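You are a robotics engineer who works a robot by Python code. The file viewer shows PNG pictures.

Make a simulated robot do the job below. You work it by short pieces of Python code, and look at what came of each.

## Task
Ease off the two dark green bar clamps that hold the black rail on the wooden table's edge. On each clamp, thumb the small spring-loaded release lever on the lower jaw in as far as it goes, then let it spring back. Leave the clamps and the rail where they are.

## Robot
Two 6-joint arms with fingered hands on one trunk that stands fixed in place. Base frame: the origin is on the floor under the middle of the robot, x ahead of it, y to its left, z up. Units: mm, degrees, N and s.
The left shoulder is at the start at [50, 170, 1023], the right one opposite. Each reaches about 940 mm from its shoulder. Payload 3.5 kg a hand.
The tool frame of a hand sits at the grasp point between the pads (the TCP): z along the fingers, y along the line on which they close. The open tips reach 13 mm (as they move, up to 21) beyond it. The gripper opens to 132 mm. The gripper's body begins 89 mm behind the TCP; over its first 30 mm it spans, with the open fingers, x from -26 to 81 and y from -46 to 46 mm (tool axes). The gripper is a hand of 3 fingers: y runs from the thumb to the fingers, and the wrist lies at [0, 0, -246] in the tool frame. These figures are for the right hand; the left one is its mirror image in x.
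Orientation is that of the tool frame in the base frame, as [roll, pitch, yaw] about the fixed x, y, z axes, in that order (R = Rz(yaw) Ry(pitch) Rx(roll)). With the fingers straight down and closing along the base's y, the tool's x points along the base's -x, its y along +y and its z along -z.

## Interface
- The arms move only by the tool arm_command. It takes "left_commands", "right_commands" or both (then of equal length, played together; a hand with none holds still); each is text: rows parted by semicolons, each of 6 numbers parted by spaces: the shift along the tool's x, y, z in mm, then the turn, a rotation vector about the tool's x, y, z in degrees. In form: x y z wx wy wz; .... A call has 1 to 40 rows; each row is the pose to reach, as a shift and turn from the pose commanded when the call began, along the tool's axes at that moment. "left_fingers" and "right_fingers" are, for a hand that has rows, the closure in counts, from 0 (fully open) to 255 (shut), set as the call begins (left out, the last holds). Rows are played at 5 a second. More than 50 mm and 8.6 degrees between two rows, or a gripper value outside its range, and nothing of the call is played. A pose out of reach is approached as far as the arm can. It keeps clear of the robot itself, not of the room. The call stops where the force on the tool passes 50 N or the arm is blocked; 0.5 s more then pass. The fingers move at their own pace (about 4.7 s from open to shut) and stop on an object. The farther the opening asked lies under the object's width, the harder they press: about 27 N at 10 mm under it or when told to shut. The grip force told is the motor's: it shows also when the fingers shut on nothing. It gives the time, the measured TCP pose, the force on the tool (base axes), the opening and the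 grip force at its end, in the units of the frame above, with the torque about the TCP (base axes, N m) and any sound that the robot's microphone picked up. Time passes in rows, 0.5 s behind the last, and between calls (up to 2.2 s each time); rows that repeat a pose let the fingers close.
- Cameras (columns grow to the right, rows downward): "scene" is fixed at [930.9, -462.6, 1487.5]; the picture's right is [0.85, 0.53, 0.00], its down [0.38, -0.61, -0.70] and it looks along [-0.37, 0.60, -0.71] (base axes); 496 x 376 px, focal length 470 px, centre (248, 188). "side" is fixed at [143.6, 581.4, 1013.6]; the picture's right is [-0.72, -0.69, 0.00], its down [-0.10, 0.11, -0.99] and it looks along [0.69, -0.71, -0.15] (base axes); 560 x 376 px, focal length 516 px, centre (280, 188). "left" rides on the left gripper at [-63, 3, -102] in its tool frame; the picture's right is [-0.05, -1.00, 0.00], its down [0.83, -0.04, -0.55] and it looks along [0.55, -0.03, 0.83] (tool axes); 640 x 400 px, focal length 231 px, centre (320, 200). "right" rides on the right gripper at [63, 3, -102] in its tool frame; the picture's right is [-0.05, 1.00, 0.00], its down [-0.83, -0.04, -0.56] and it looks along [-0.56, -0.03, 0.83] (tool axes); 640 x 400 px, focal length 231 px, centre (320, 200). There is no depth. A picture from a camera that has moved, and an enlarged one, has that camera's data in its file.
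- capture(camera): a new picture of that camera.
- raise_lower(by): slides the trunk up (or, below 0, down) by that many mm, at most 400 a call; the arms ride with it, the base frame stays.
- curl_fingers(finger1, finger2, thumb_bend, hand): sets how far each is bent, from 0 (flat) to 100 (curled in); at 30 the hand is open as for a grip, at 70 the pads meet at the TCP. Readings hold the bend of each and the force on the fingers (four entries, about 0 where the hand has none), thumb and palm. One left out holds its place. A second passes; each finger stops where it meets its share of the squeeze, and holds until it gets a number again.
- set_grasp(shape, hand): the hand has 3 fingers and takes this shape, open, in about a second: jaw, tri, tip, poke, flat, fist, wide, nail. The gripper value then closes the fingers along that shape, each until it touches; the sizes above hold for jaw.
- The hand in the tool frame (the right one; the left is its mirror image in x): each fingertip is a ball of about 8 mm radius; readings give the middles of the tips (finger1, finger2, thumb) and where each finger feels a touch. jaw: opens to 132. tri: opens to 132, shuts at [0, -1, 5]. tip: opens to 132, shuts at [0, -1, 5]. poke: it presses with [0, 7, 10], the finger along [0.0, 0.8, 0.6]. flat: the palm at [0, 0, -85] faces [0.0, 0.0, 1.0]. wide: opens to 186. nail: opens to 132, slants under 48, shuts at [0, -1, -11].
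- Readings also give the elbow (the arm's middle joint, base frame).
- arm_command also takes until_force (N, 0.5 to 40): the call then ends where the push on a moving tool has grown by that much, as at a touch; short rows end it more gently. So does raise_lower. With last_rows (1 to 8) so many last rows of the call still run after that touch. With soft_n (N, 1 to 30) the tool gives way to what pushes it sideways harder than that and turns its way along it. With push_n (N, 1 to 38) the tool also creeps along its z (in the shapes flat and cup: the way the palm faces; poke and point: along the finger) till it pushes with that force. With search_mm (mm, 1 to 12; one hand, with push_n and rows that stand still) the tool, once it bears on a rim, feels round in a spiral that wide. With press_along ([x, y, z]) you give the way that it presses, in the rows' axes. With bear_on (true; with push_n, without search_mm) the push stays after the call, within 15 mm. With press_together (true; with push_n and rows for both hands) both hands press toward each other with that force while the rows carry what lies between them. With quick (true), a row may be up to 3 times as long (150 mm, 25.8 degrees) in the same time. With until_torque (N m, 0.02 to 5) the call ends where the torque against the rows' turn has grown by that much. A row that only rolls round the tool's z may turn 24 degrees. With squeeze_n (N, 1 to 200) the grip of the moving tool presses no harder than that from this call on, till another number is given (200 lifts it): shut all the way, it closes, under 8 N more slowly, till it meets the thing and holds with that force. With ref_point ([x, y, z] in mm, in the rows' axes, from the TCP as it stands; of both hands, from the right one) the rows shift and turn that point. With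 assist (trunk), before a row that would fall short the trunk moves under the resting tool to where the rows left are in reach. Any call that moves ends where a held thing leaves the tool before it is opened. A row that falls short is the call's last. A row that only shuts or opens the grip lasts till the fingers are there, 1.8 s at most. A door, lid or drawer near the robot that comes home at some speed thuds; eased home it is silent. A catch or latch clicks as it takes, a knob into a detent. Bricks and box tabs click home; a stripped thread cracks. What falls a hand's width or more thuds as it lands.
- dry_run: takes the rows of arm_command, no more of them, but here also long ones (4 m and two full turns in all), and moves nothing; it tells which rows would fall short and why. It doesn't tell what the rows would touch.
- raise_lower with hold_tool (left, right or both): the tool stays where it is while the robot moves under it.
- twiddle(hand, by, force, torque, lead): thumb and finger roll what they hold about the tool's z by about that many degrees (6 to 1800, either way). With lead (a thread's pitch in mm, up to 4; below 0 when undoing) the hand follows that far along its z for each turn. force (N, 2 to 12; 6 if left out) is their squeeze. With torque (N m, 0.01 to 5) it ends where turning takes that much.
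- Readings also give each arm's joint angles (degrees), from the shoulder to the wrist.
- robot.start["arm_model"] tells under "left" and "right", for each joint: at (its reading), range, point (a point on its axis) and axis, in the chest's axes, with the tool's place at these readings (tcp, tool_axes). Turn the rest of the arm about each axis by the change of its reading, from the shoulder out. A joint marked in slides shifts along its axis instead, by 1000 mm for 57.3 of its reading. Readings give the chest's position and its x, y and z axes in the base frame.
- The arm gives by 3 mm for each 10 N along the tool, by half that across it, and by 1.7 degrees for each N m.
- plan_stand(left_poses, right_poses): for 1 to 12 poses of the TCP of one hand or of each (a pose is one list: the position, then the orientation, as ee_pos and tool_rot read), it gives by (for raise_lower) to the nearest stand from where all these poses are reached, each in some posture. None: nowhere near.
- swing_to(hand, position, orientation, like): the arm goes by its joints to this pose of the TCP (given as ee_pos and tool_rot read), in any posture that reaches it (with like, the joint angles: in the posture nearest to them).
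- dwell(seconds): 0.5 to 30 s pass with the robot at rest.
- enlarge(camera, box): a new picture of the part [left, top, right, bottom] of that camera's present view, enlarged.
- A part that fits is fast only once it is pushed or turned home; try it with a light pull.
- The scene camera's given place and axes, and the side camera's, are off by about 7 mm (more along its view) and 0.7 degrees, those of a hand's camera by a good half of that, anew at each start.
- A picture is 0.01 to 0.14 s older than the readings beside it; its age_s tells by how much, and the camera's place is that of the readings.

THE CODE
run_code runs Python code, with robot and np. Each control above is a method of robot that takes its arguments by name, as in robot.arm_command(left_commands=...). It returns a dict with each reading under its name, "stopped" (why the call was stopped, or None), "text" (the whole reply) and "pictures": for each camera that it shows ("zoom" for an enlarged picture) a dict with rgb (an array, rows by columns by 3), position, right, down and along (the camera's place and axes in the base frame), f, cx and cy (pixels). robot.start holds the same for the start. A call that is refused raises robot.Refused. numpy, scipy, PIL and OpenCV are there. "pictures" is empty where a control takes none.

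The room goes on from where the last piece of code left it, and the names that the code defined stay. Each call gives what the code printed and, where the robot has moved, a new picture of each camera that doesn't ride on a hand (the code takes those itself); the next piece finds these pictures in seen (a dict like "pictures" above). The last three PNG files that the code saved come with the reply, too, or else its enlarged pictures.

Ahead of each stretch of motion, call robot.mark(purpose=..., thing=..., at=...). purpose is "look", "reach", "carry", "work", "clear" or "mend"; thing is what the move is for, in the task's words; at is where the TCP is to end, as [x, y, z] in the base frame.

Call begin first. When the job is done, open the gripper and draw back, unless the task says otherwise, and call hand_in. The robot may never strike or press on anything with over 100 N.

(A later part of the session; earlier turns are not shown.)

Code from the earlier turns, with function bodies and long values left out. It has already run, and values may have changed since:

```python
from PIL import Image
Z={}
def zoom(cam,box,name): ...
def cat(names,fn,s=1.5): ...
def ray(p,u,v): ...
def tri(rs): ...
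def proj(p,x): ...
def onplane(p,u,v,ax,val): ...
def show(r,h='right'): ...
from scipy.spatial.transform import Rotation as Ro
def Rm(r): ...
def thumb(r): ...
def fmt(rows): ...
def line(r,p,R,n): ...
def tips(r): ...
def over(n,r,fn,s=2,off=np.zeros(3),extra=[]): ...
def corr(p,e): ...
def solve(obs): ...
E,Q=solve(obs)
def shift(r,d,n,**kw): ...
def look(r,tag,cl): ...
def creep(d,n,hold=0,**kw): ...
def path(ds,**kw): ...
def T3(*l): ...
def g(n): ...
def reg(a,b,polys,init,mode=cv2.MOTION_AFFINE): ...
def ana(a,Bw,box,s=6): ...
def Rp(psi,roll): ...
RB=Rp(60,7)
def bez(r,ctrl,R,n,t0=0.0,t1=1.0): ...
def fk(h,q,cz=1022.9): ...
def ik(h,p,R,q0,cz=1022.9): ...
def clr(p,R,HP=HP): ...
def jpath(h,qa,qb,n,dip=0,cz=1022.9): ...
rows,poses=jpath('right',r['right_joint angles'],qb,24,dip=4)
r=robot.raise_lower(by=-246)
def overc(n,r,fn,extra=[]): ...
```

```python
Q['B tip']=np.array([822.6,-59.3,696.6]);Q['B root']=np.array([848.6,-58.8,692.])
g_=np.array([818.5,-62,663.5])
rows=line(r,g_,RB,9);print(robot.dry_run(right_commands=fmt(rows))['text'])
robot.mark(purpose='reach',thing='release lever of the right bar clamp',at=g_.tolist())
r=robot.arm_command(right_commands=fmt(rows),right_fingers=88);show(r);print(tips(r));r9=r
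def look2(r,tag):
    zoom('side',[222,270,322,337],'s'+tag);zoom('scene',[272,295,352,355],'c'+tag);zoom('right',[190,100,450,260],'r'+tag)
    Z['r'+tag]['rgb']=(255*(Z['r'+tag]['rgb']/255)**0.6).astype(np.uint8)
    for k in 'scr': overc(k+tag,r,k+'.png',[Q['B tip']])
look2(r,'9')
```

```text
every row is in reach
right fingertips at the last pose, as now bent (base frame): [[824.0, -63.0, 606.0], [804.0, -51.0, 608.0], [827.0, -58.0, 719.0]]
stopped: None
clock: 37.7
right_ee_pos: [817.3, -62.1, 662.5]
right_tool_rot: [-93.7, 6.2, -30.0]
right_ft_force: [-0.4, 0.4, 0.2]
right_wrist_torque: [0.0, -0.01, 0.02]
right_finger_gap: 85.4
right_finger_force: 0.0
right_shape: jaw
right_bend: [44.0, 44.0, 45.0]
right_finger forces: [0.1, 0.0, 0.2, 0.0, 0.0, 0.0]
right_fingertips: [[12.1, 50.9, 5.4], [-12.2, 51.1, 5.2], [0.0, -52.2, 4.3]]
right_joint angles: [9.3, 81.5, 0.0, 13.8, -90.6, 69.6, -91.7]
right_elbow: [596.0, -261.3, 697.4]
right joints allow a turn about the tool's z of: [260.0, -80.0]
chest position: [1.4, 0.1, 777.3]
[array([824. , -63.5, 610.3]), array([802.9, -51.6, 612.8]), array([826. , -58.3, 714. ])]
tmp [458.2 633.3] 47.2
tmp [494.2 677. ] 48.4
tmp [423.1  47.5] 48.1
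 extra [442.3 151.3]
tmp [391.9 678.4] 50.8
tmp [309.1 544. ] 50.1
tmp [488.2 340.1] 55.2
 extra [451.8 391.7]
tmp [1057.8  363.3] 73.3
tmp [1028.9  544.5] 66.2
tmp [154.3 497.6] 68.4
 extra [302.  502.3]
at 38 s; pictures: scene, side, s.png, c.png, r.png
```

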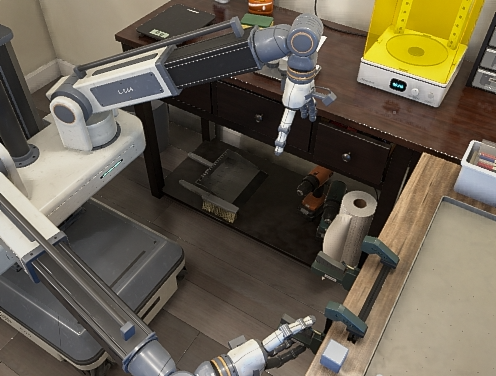

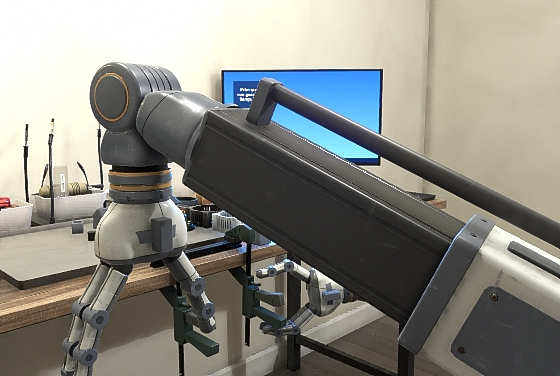

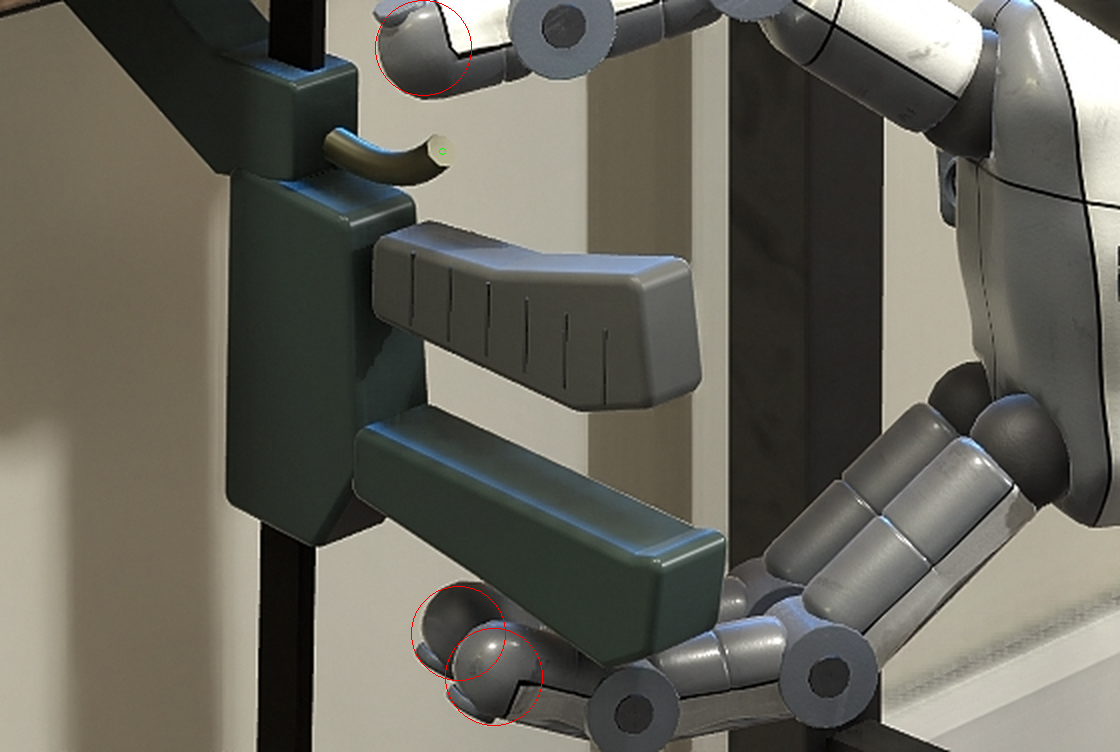

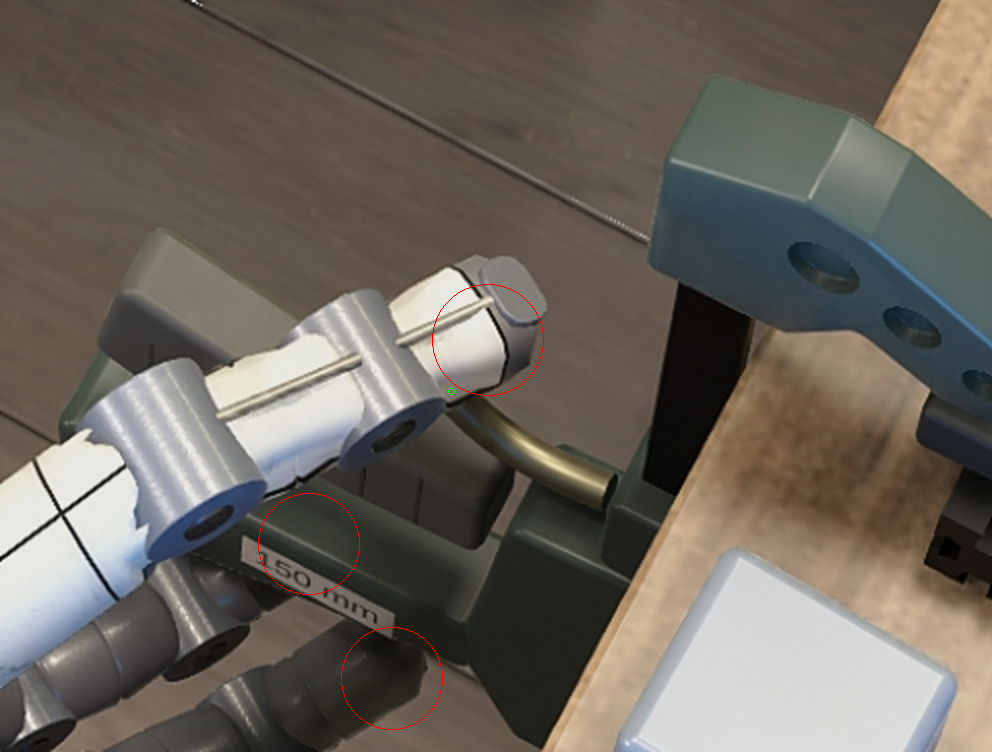

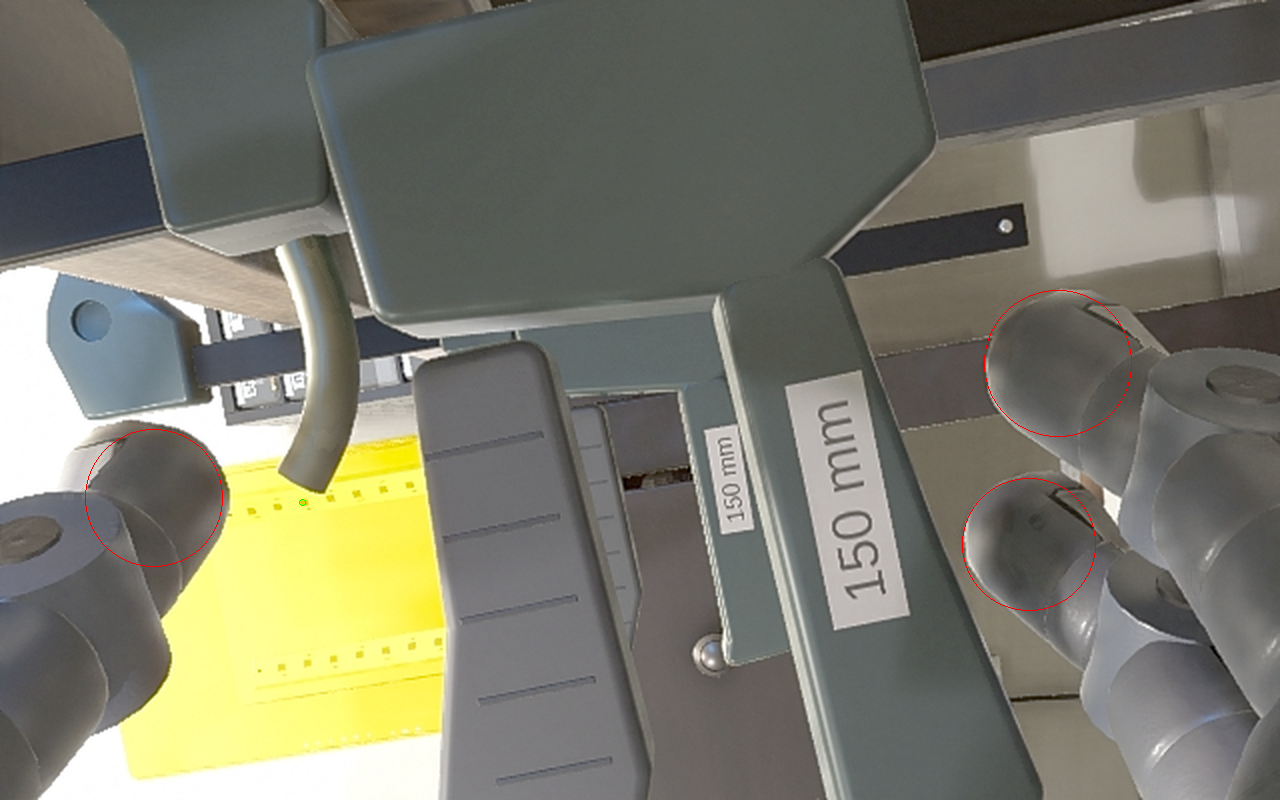

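```python
robot.mark(purpose='work',thing='release lever of the right bar clamp',at=[820.5,-62,664.5])
d=RB.T@np.array([3,0,2.])
r=robot.arm_command(right_commands=fmt([np.r_[d,0,0,0]]*7),right_fingers=255,squeeze_n=10);show(r);print(tips(r));r10=r
look2(r,'10')
```

```text
stopped: None
clock: 40.2
right_ee_pos: [819.4, -62.9, 664.8]
right_tool_rot: [-93.9, 6.3, -29.8]
right_ft_force: [-2.0, 1.2, -1.1]
right_mean force: [-0.44, 0.35, -0.38]
right_wrist_torque: [-0.03, 0.08, 0.01]
right_finger_gap: 57.4
right_finger_force: 9.9
right_shape: jaw
right_bend: [54.0, 51.0, 53.0]
right_finger forces: [6.0, 5.0, 0.1, 0.1, 7.7, 0.1]
right_fingertips: [[12.2, 34.2, 4.6], [-12.0, 39.9, 4.8], [0.1, -36.4, 4.0]]
right_touch: [[9.5, 27.2, 4.2], [-12.5, 35.7, 3.9], [-0.2, -31.1, 0.9]]
right_joint angles: [9.3, 81.8, 0.0, 13.9, -91.0, 69.5, -91.2]
right_elbow: [600.5, -259.9, 697.0]
right joints allow a turn about the tool's z of: [260.0, -80.0]
chest position: [1.5, 0.1, 777.2]
heard: thud
[array([827.8, -65.1, 629.2]), array([806.3, -53. , 626.2]), array([826.1, -59.3, 700.6])]
tmp [448.7 518.4] 47.2
tmp [485.7 591.7] 48.3
tmp [427.6 123.3] 47.9
 extra [442.3 151.3]
tmp [420.8 645.1] 51.7
tmp [331.1 522.4] 50.8
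tmp [476.3 390.4] 54.6
 extra [451.8 391.7]
tmp [930.3 367.2] 74.4
tmp [959.5 546.8] 67.1
tmp [302.3 490.4] 69.8
 extra [342.2 514.9]
at 40 s; pictures: scene, side, s.png, c.png, r.png
```

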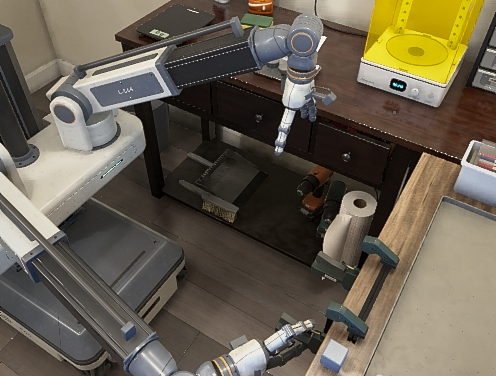

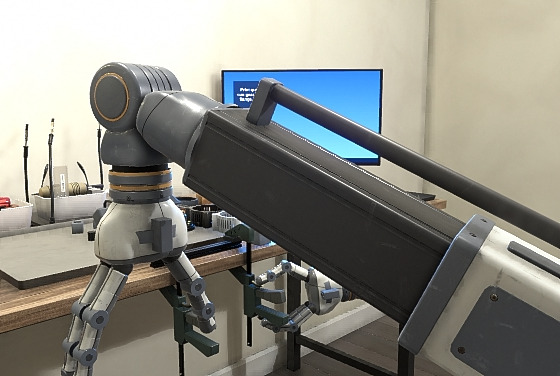

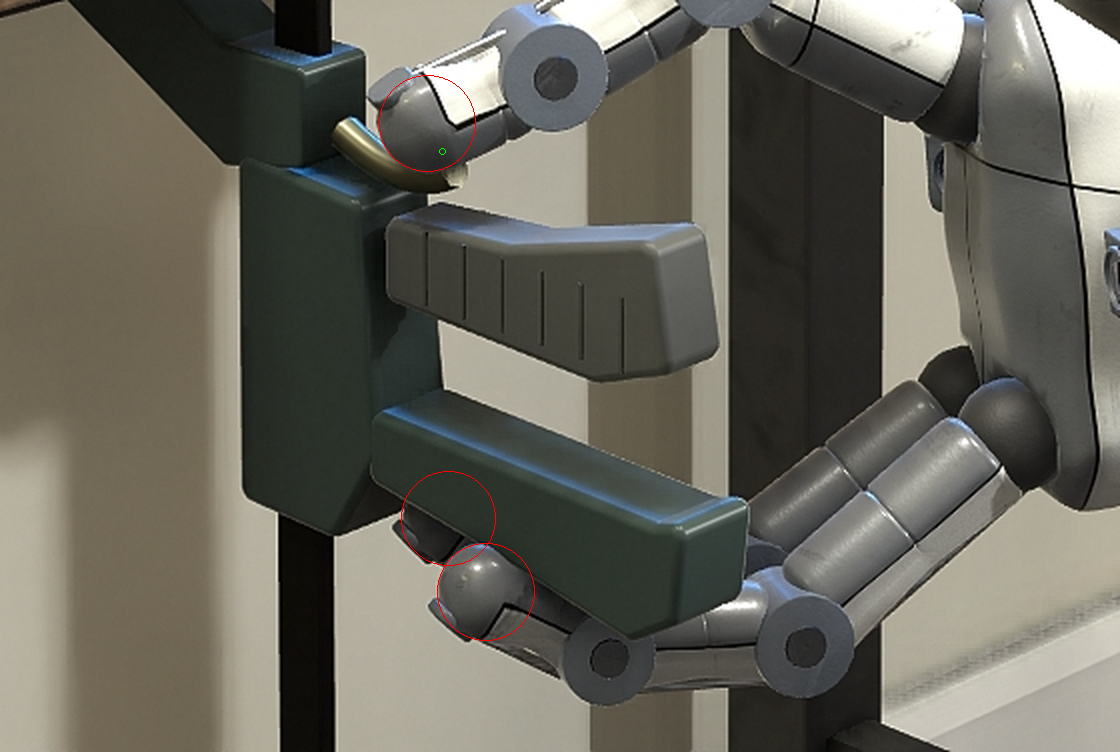

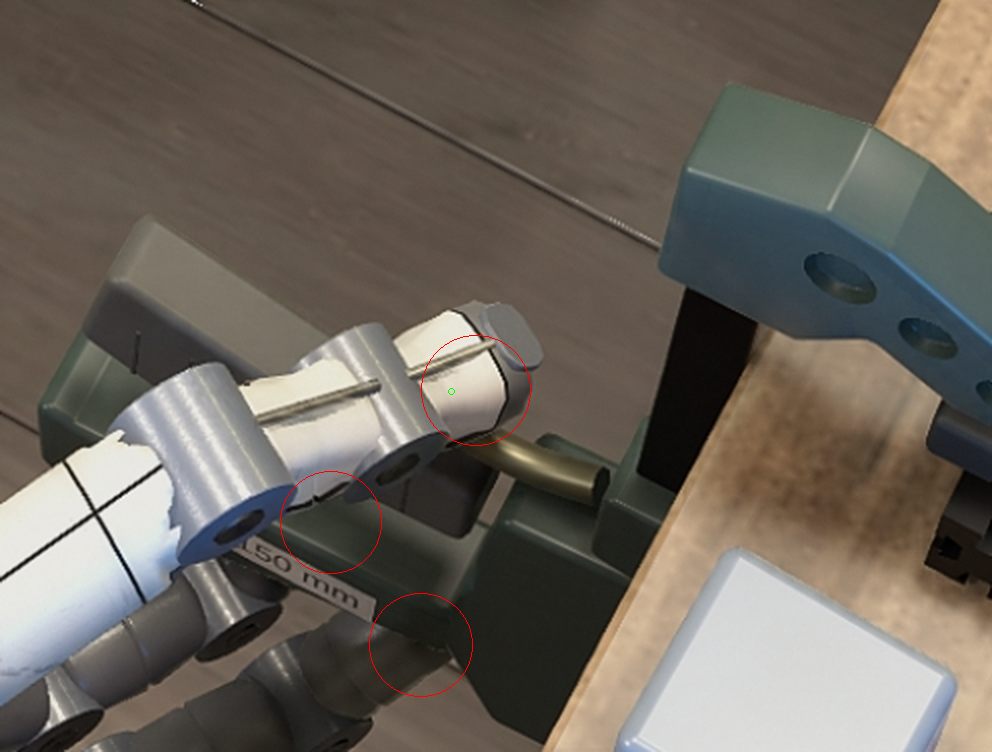

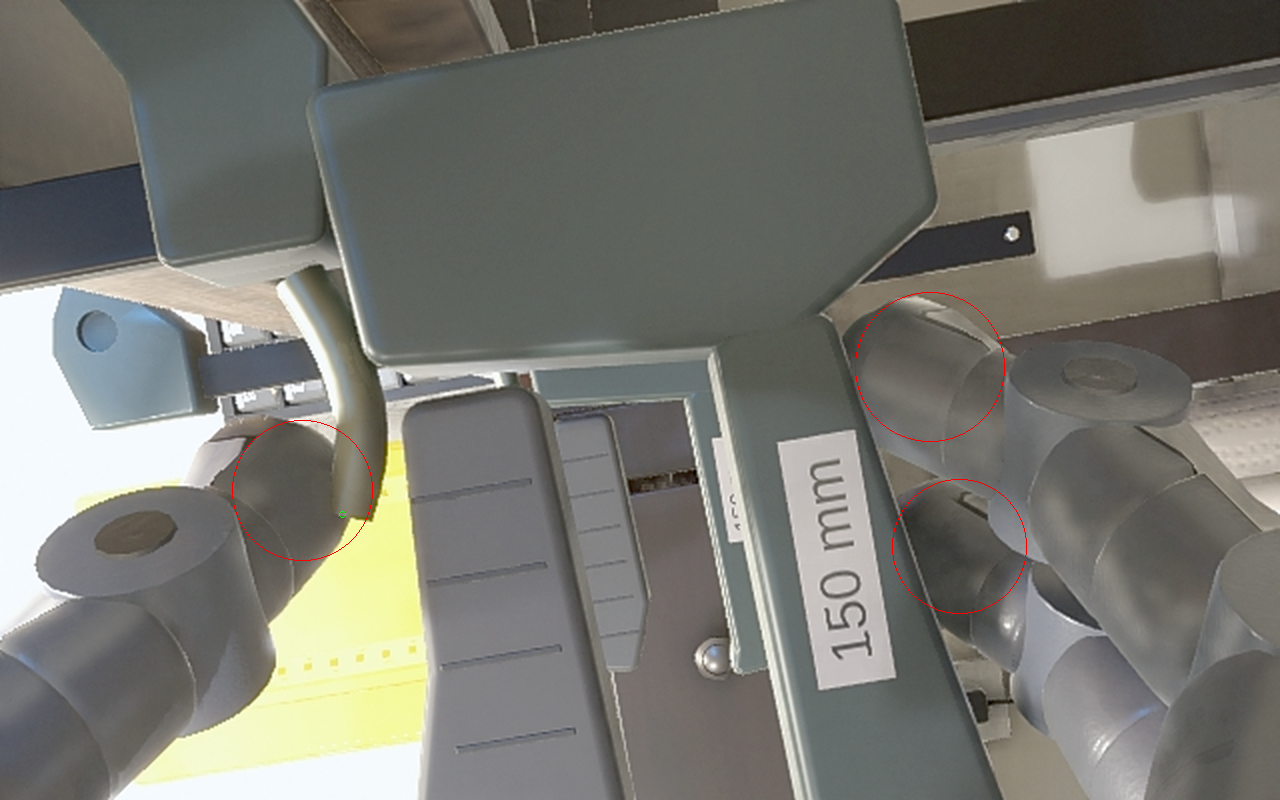

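```python
zoom('right',[215,120,345,220],'ra')
r=robot.arm_command(right_commands=fmt([np.zeros(6)]*3),right_fingers=255,squeeze_n=15);show(r);r11=r
zoom('right',[215,120,345,220],'rb')
im=np.concatenate([Z['ra']['rgb'],Z['rb']['rgb']],1);Image.fromarray((255*(im/255)**0.6).astype(np.uint8)).resize((1920,600),Image.LANCZOS).save('r.png')
zoom('side',[222,270,322,337],'s11');cat(['s10','s11'],'s.png',1.6)
```

```text
stopped: None
clock: 40.9
right_ee_pos: [819.6, -62.8, 665.2]
right_tool_rot: [-93.9, 6.2, -29.9]
right_ft_force: [-3.3, 0.3, -1.7]
right_mean force: [-2.64, 0.29, -1.25]
right_wrist_torque: [-0.05, 0.13, -0.01]
right_finger_gap: 56.8
right_finger_force: 15.1
right_shape: jaw
right_bend: [54.0, 51.0, 53.0]
right_finger forces: [7.8, 7.1, 0.1, 0.0, 11.7, 0.0]
right_fingertips: [[12.2, 34.2, 4.6], [-12.0, 39.9, 4.8], [0.1, -36.4, 4.0]]
right_touch: [[9.8, 29.2, 4.2], [-13.0, 35.2, 3.6], [0.3, -31.0, 1.7]]
right_joint angles: [9.3, 81.8, 0.0, 13.9, -91.0, 69.5, -91.2]
right_elbow: [599.8, -261.2, 695.2]
right joints allow a turn about the tool's z of: [260.0, -80.0]
chest position: [1.5, 0.1, 777.3]
at 41 s; pictures: scene, side, r.png, s.png
```

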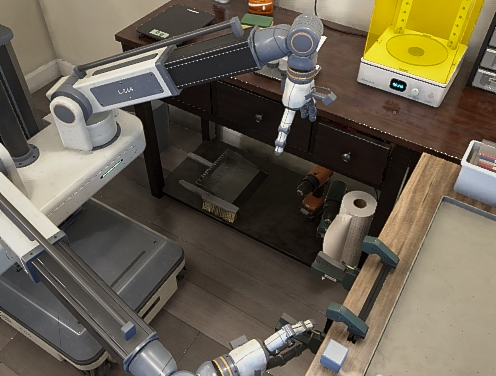

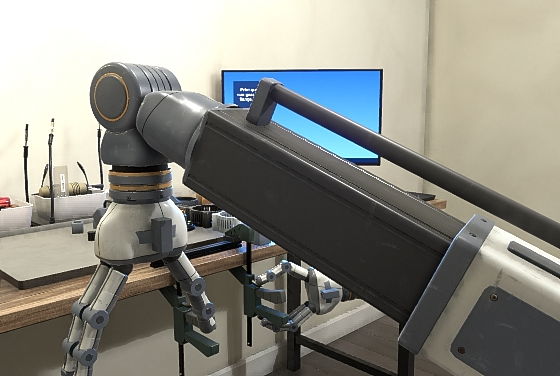

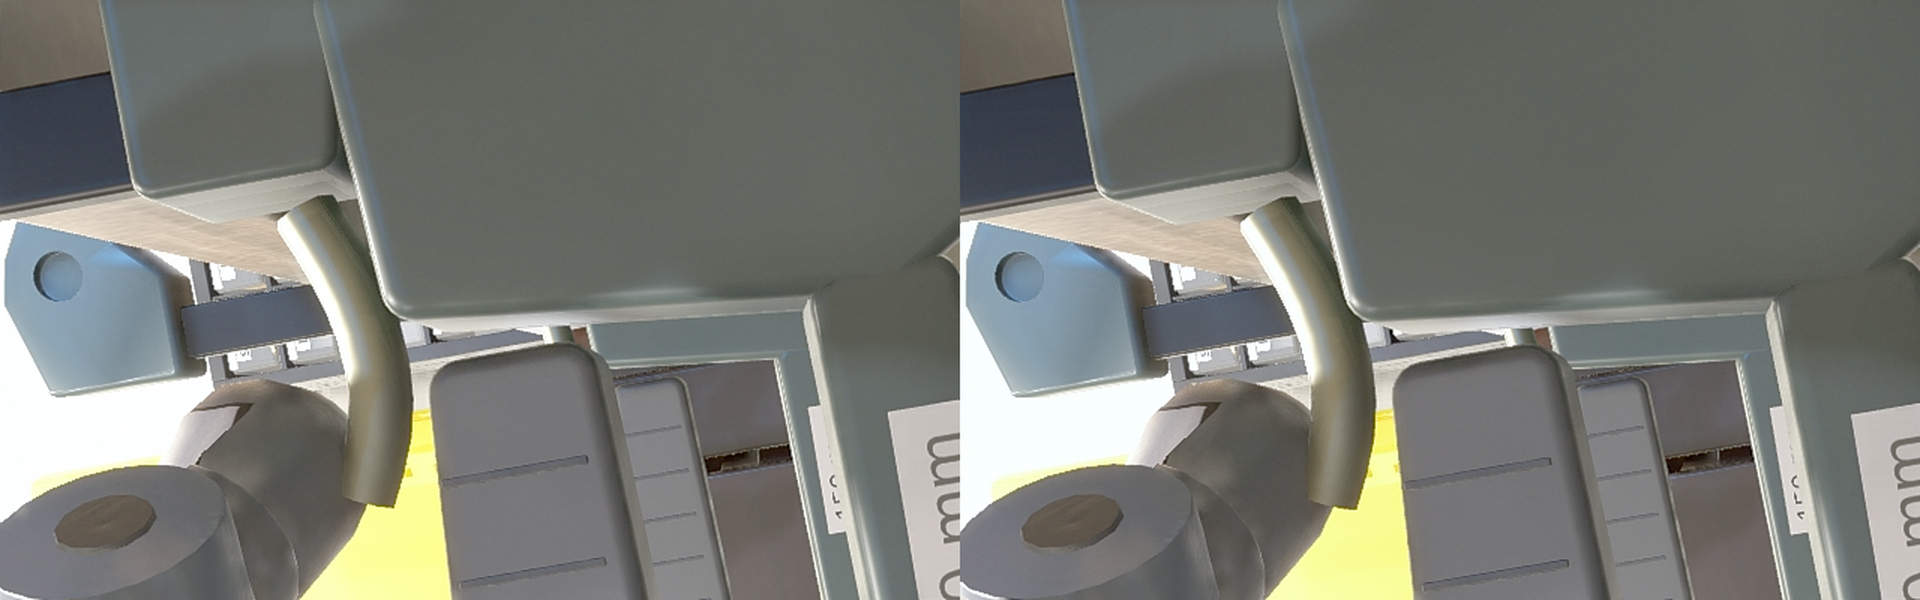

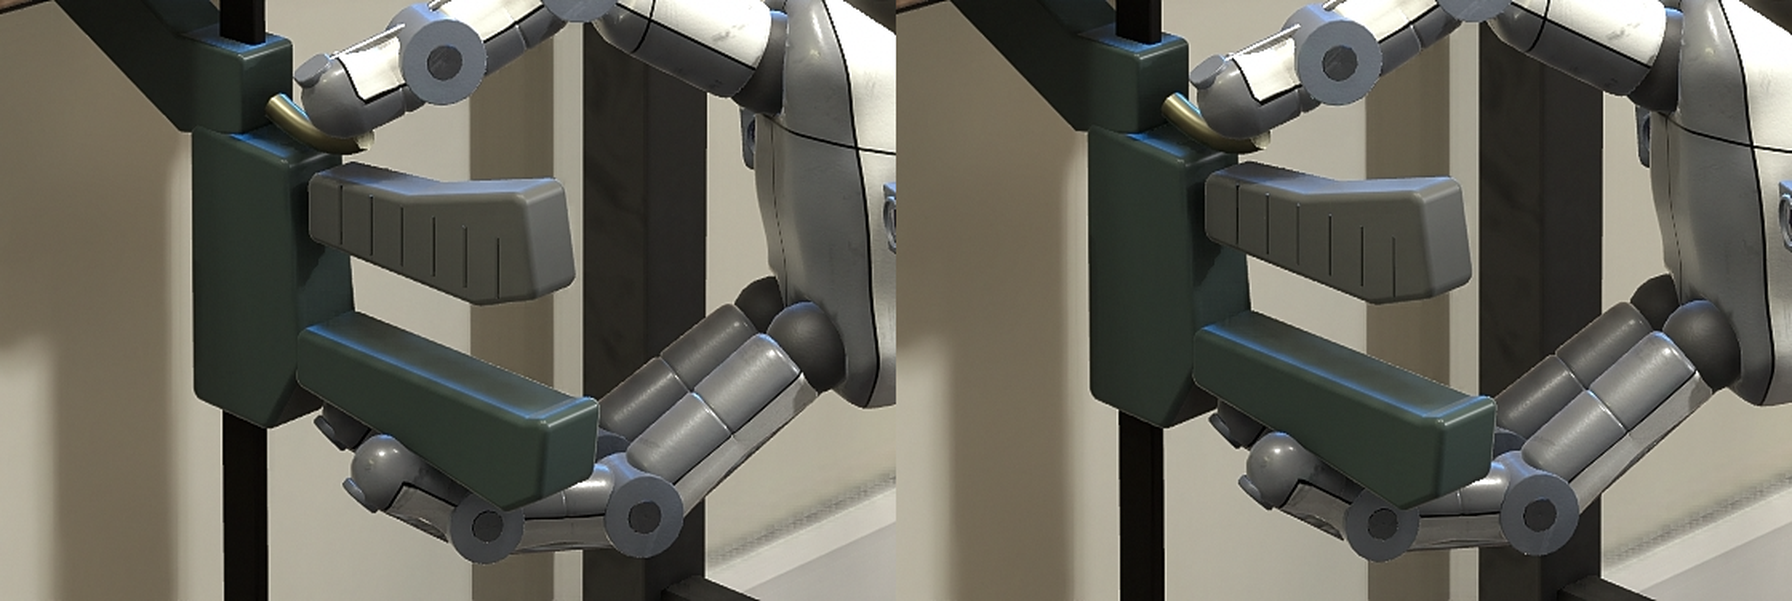

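```python
robot.mark(purpose='clear',thing='release lever of the right bar clamp',at=[745,-175,665])
r=robot.arm_command(right_commands=fmt([np.zeros(6)]),right_fingers=80);print(r['stopped'],r['right_finger_gap'],r['right_finger forces'],r.get('heard'))
if r['right_finger_gap']>80:
    r=robot.arm_command(right_commands=fmt(line(r,[745,-175,664],Rm(r),9)),right_fingers=0);show(r)
zoom('side',[222,270,322,337],'s12');cat(['s9','s12'],'s.png',1.6)
zoom('scene',[260,220,420,376],'z2b');cat(['z2','z2b'],'c.png',1.8)
p=robot.start['pictures'];print('desk knob',tri([ray(corr(p['scene'],E['c']),346,157),ray(p['left'],243,16)]))
```

```text
None 92.9 [0.0, 0.0, 0.1, 0.0, 0.1, 0.0] None
stopped: None
clock: 45.2
right_ee_pos: [747.0, -175.5, 665.7]
right_tool_rot: [-93.6, 6.1, -29.8]
right_ft_force: [0.6, 0.2, -0.6]
right_wrist_torque: [0.0, -0.01, 0.02]
right_finger_gap: 131.8
right_finger_force: 0.0
right_shape: jaw
right_bend: [30.0, 30.0, 28.0]
right_finger forces: [0.0, 0.1, 0.1, 0.1, 0.0, 0.0]
right_fingertips: [[11.7, 74.5, 4.9], [-11.8, 73.7, 5.4], [0.1, -76.5, 3.5]]
right_joint angles: [20.8, 81.2, 0.0, 11.5, -92.2, 80.9, -92.3]
right_elbow: [532.4, -351.8, 698.9]
right joints allow a turn about the tool's z of: [260.0, -80.0]
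chest position: [1.3, 0.0, 777.3]
desk knob (array([684. , 455.1, 646.5]), [0.2, 0.2])
at 45 s; pictures: scene, side, s.png, c.png
```

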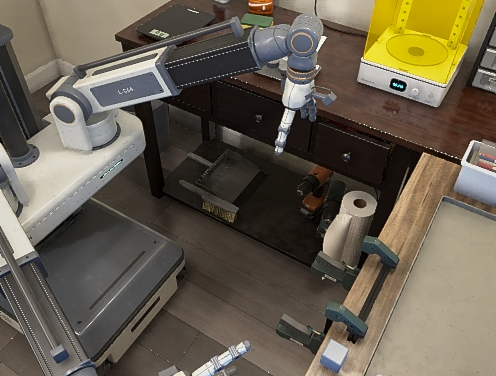

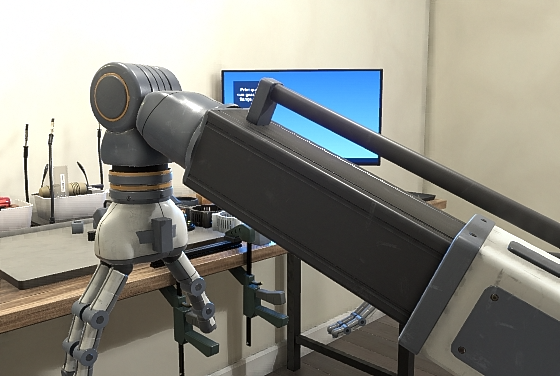

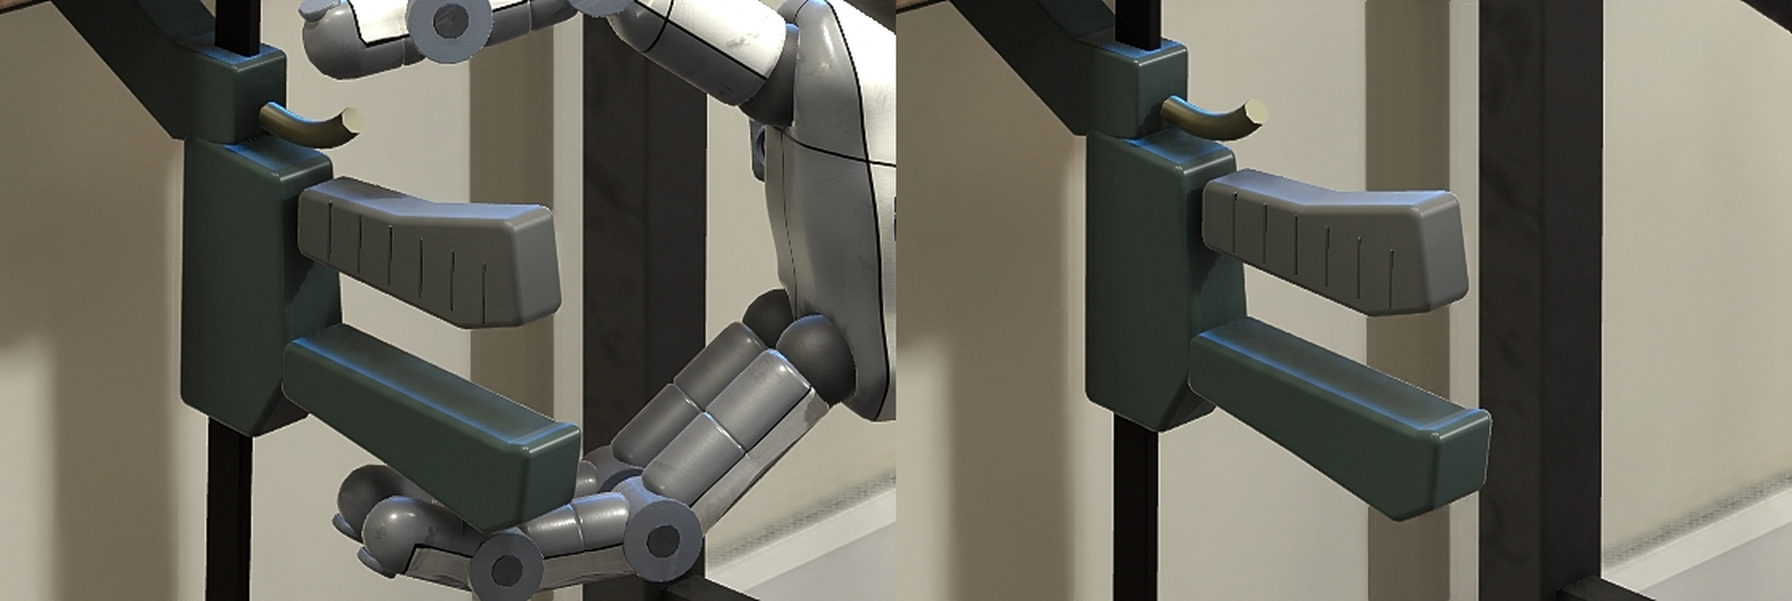

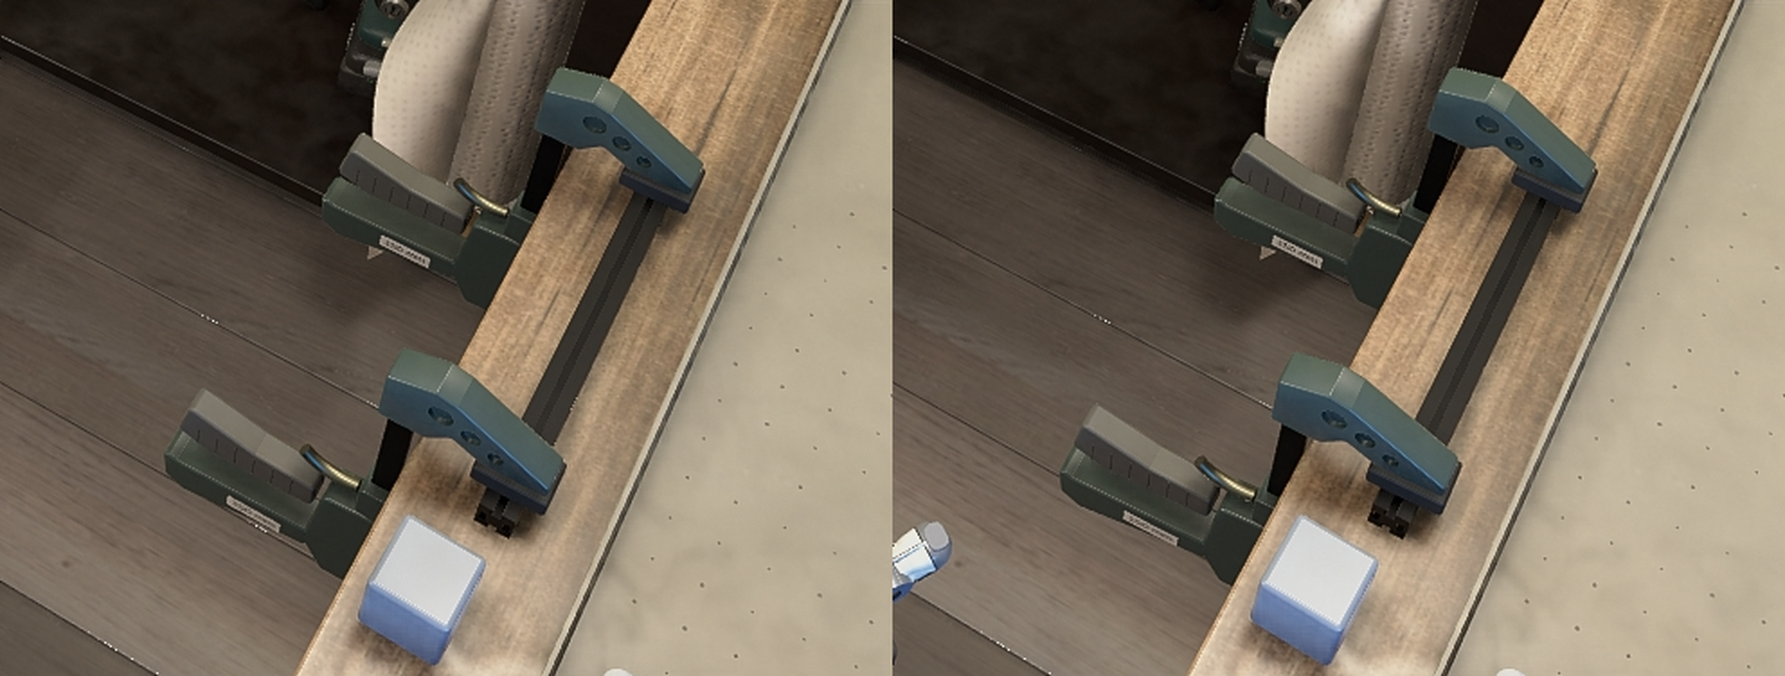

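```python
def RL(r): return Ro.from_euler('xyz',r['left_tool_rot'],degrees=True).as_matrix()
def tipsL(r): return [np.array(r['left_ee_pos'])+RL(r)@np.array(t) for t in r['left_fingertips']]
RA=Rp(-58,7)
gA=np.array([824.3,100.5,710])-RA@np.array([0,-42,4]);preA=gA-55*RA[:,2];preA[2]=gA[2];print(gA,preA)
cz=777.3
qb=ik('left',preA,RA,[15,80,0,13,90,-70,90],cz);print(qb)
rows,poses=jpath('left',r['left_joint angles'],qb,22,dip=2,cz=cz)
HPL=np.array([[x,y,z] for x in(-10,10) for y,z in((-84,10),(-50,13),(-75,-45))]+[[x,y,z] for x in(-22,22) for y,z in((82,10),(50,13),(75,-45),(46,-89),(-46,-89))]+[[-81,15,-89],[-81,-15,-89],[-81,0,-125],[45,15,-89],[45,-15,-89]],float)
for p,R in poses[1::2]:print(p,round(clr(p,R,HPL)),'wrist',p-246*R[:,2],'max y',round((p+HPL@R.T)[:,1].max()))
print(robot.dry_run(left_commands=fmt(rows))['text'])
R0=RL(r);print(robot.dry_run(left_commands=fmt(rows+[np.r_[R0.T@(gA-r['left_ee_pos']),rows[-1][3:]]]))['text'])
```

```text
[817.1 103.9 668.6] [788.1 150.5 668.6]
[ 17.3  81.6   0.   12.9  88.3 -75.1  88.3]
turn 96.57583642581028 per row 5.082938759253173
[595.  309.2 770.3] 200 wrist [ 589.7  324.3 1015.8] max y 391
[611.8 276.6 739.2] 166 wrist [595.1 327.3 979.4] max y 360
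[628.8 239.9 712.7] 134 wrist [600.3 330.4 939.7] max y 326
[645.5 206.6 695.3] 110 wrist [605.9 333.6 902.1] max y 295
[663.5 178.7 685.2] 87 wrist [612.5 337.1 866.3] max y 273
[683.8 157.6 680.3] 63 wrist [620.4 341.  831.5] max y 266
[706.4 144.1 678.4] 39 wrist [629.5 345.3 797.3] max y 269
[730.9 138.2 677.2] 18 wrist [639.1 349.7 763. ] max y 275
[756.4 139.5 675.1] 15 wrist [648.6 354.1 728.4] max y 285
[778.8 146.2 671.1] 15 wrist [656.  357.7 697.7] max y 295
[788.1 150.5 668.6] 16 wrist [658.8 359.2 684.5] max y 299
every row is in reach
left fingertips at the last pose, as now bent (base frame): [[792.0, 153.0, 593.0], [771.0, 141.0, 595.0], [799.0, 148.0, 742.0]]
every row is in reach
left fingertips at the last pose, as now bent (base frame): [[821.0, 106.0, 595.0], [801.0, 94.0, 597.0], [828.0, 101.0, 744.0]]
at 45 s; pictures: scene, side
```

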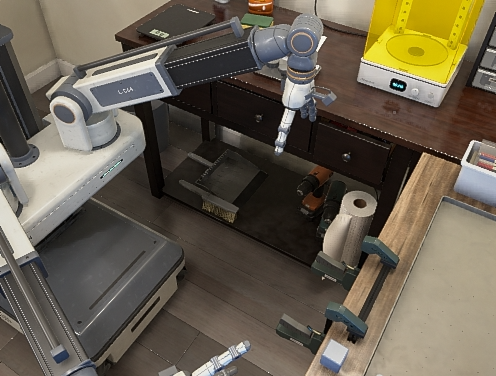

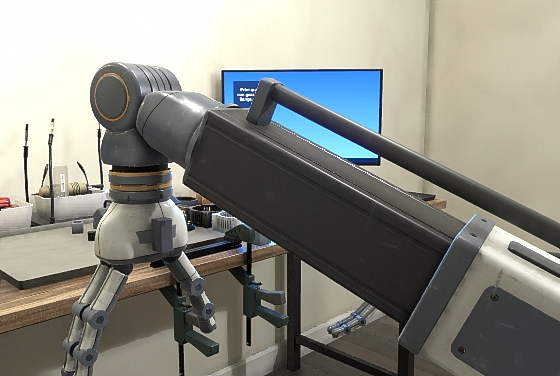

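```python
preA=preA+[0,5,0];qb=ik('left',preA,RA,qb,cz)
rows,poses=jpath('left',r['left_joint angles'],qb,19,dip=2,cz=cz)
robot.mark(purpose='reach',thing='release lever of the left bar clamp',at=gA.tolist())
r=robot.arm_command(left_commands=fmt(rows),left_fingers=80)
def showL(r):
    print('stopped:',r['stopped'])
    for l in r['text'].split('\n'):
        if not l.startswith('right') and not l.startswith('chest axes') and not l.startswith('trunk'): print(l)
showL(r);print(tipsL(r));r13=r
E['l']=np.zeros(6)
tipsR=tips;tips=tipsL
def look3(r,tag,lb=[190,60,450,260]):
    zoom('side',[130,282,240,376],'s'+tag);zoom('scene',[305,215,395,290],'c'+tag);zoom('left',lb,'l'+tag)
    Z['l'+tag]['rgb']=(255*(Z['l'+tag]['rgb']/255)**0.6).astype(np.uint8)
    for k in 'scl': overc(k+tag,r,k+'.png',[Q['A tip']])
look3(r,'13')
```

```text
turn 96.47988360894463 per row 6.0299927255590395
stopped: None
clock: 49.9
left_ee_pos: [788.8, 156.3, 666.2]
left_tool_rot: [-93.8, -5.8, -148.0]
left_ft_force: [0.4, -0.5, 0.7]
left_wrist_torque: [-0.04, -0.01, -0.01]
left_finger_gap: 88.1
left_finger_force: 0.0
left_shape: jaw
left_bend: [43.0, 43.0, 44.0]
left_finger forces: [0.0, 0.0, 0.0, 0.0, 0.1, 0.0]
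left_fingertips: [[-11.7, 53.1, 6.2], [11.8, 52.4, 6.0], [-0.4, -53.4, 3.8]]
left_joint angles: [17.8, 81.6, 0.0, 12.9, 88.2, -75.7, 88.1]
left_elbow: [561.9, 334.5, 699.5]
left joints allow a turn about the tool's z of: [260.0, -80.0]
chest position: [1.4, 0.0, 777.3]
[array([795.5, 157.3, 611.9]), array([775.7, 145.1, 615. ]), array([797.6, 153.1, 718.9])]
tmp [464.9 725.6] 41.1
tmp [576.6 723.7] 41.4
tmp [459.6 191.4] 41.7
 extra [615.1 177.5]
tmp [363.3 475.1] 35.7
tmp [261.3 466.8] 35.8
tmp [439.3 196.7] 38.6
 extra [423.7 469.9]
tmp [237.7 406.6] 63.6
tmp [274.1 562.9] 57.3
tmp [1053.3  529.6] 59.9
 extra [853.4 399. ]
at 50 s; pictures: scene, side, s.png, c.png, l.png
```

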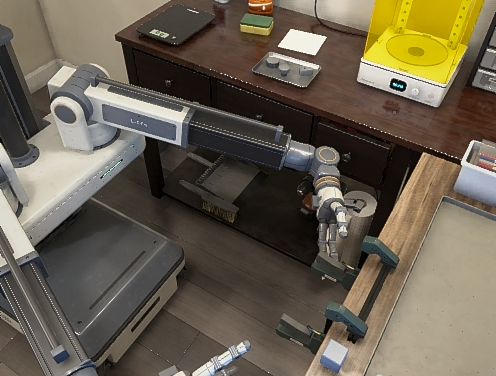

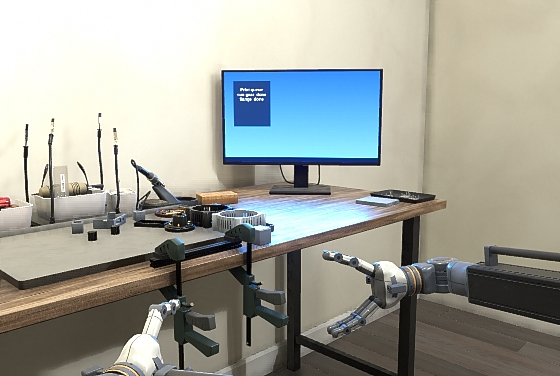

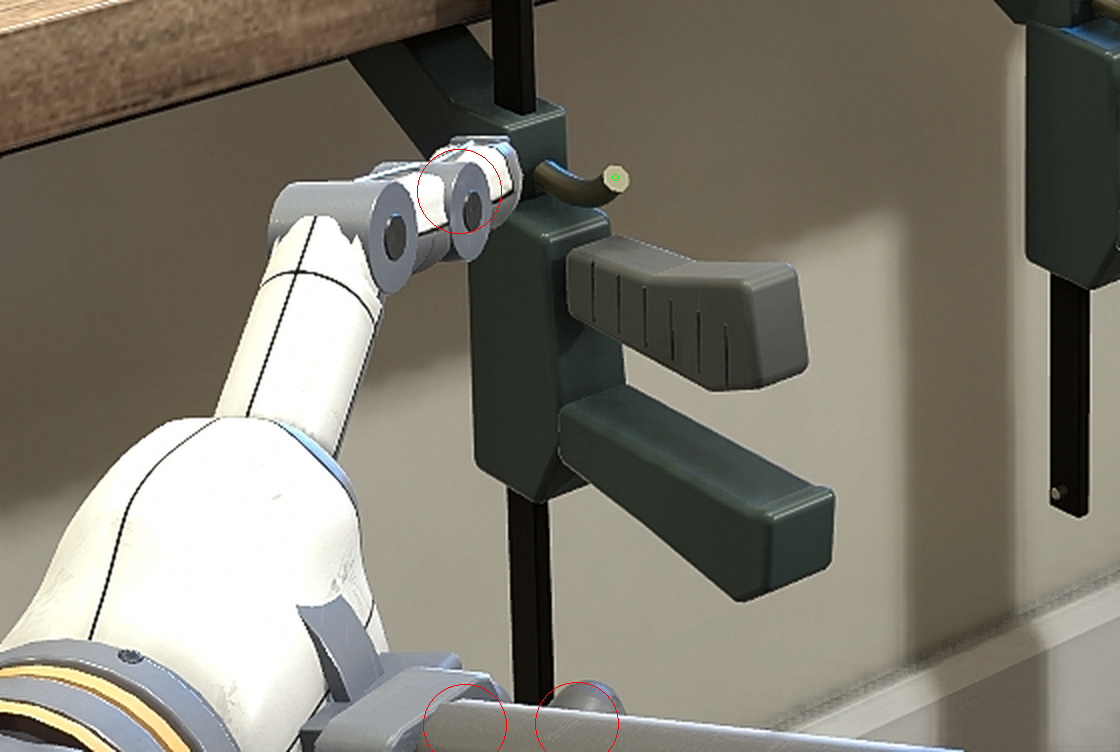

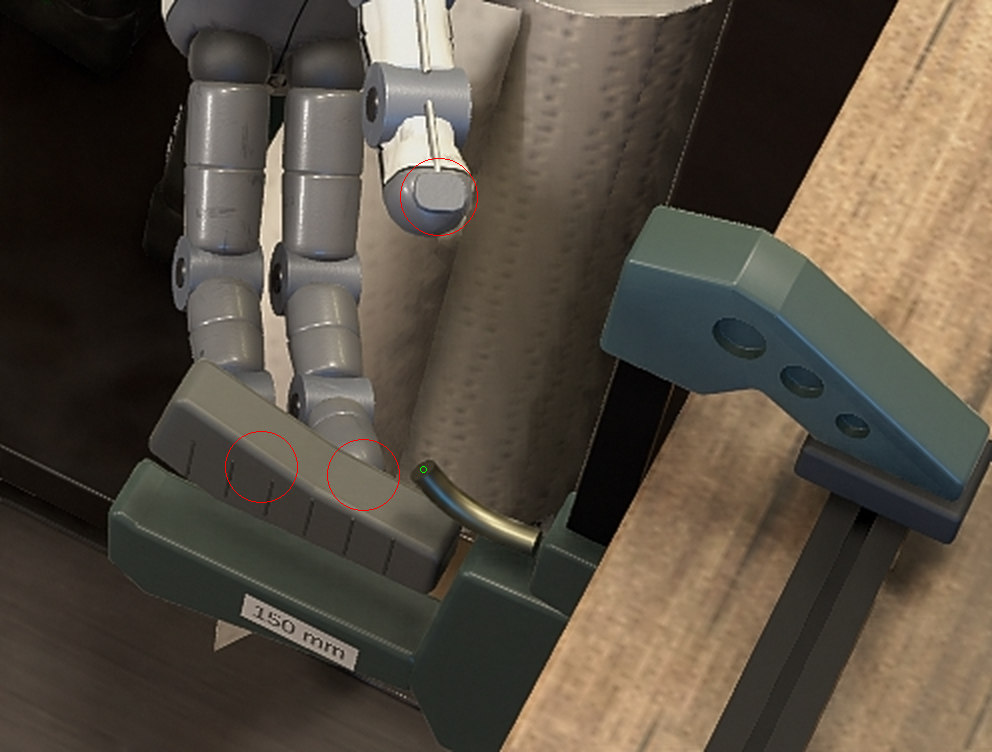

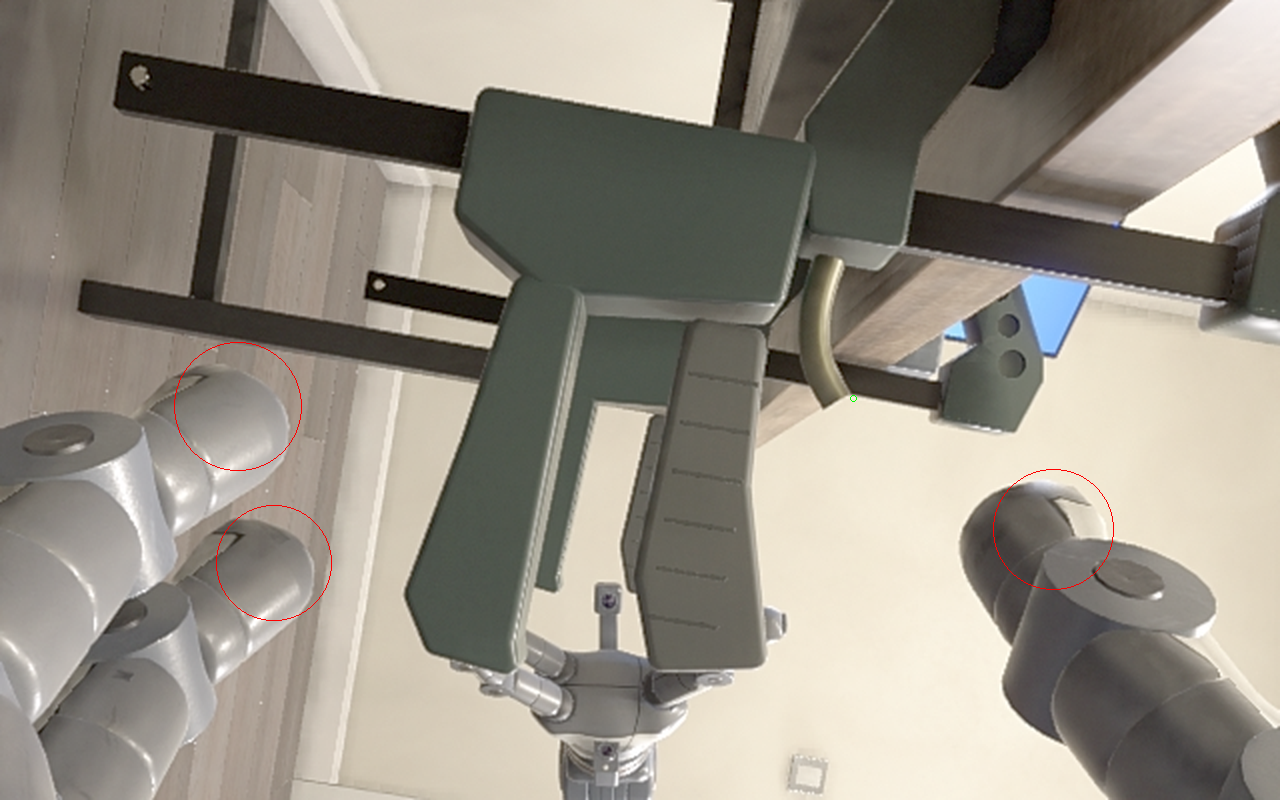

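```python
t,e=T3(('s13',478,185),('c13',428,196));off=t-tipsL(r)[2];print(t,e,off)
gA2=gA-off+[0,0.3,0];print(gA2)
def lineL(r,p,R,n):
    return line({'right_ee_pos':r['left_ee_pos'],'right_tool_rot':r['left_tool_rot']},p,R,n)
if np.linalg.norm(off)<6:
    robot.mark(purpose='reach',thing='release lever of the left bar clamp',at=gA2.tolist())
    r=robot.arm_command(left_commands=fmt(lineL(r,gA2,RL(r),7)));showL(r);print(np.array(tipsL(r))+off);r14=r
    look3(r,'14',[190,100,450,260])
```

```text
[795.6 150.6 720.2] [0.4, 0.4] [-2.  -2.5  1.3]
[819.1 106.7 667.3]
stopped: None
clock: 51.6
left_ee_pos: [820.3, 105.2, 669.8]
left_tool_rot: [-93.8, -5.8, -148.0]
left_ft_force: [-0.4, 0.4, -0.3]
left_wrist_torque: [-0.01, 0.02, 0.01]
left_finger_gap: 88.1
left_finger_force: 0.0
left_shape: jaw
left_bend: [43.0, 43.0, 44.0]
left_finger forces: [0.0, 0.0, 0.0, 0.1, 0.1, 0.0]
left_fingertips: [[-11.7, 53.1, 6.2], [11.8, 52.4, 6.0], [-0.4, -53.4, 3.8]]
left_joint angles: [12.8, 82.2, 0.0, 13.8, 88.7, -70.8, 88.7]
left_elbow: [591.9, 292.2, 701.4]
left joints allow a turn about the tool's z of: [260.0, -80.0]
chest position: [1.4, -0.1, 777.3]
[[825.  103.8 616.8]
 [805.2  91.5 619.9]
 [827.1  99.5 723.8]]
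tmp [585.  568.8] 38.4
tmp [690.  566.1] 38.6
tmp [581.7  68.6] 38.9
 extra [615.1 177.5]
tmp [403.  698.2] 37.2
tmp [296.6 690.1] 37.3
tmp [485.9 426. ] 40.4
 extra [423.7 469.9]
tmp [144.4 306.7] 78.2
tmp [189.1 498.9] 70.4
tmp [1146.7  459.5] 73.6
 extra [938.9 512.4]
at 52 s; pictures: scene, side, s.png, c.png, l.png
```

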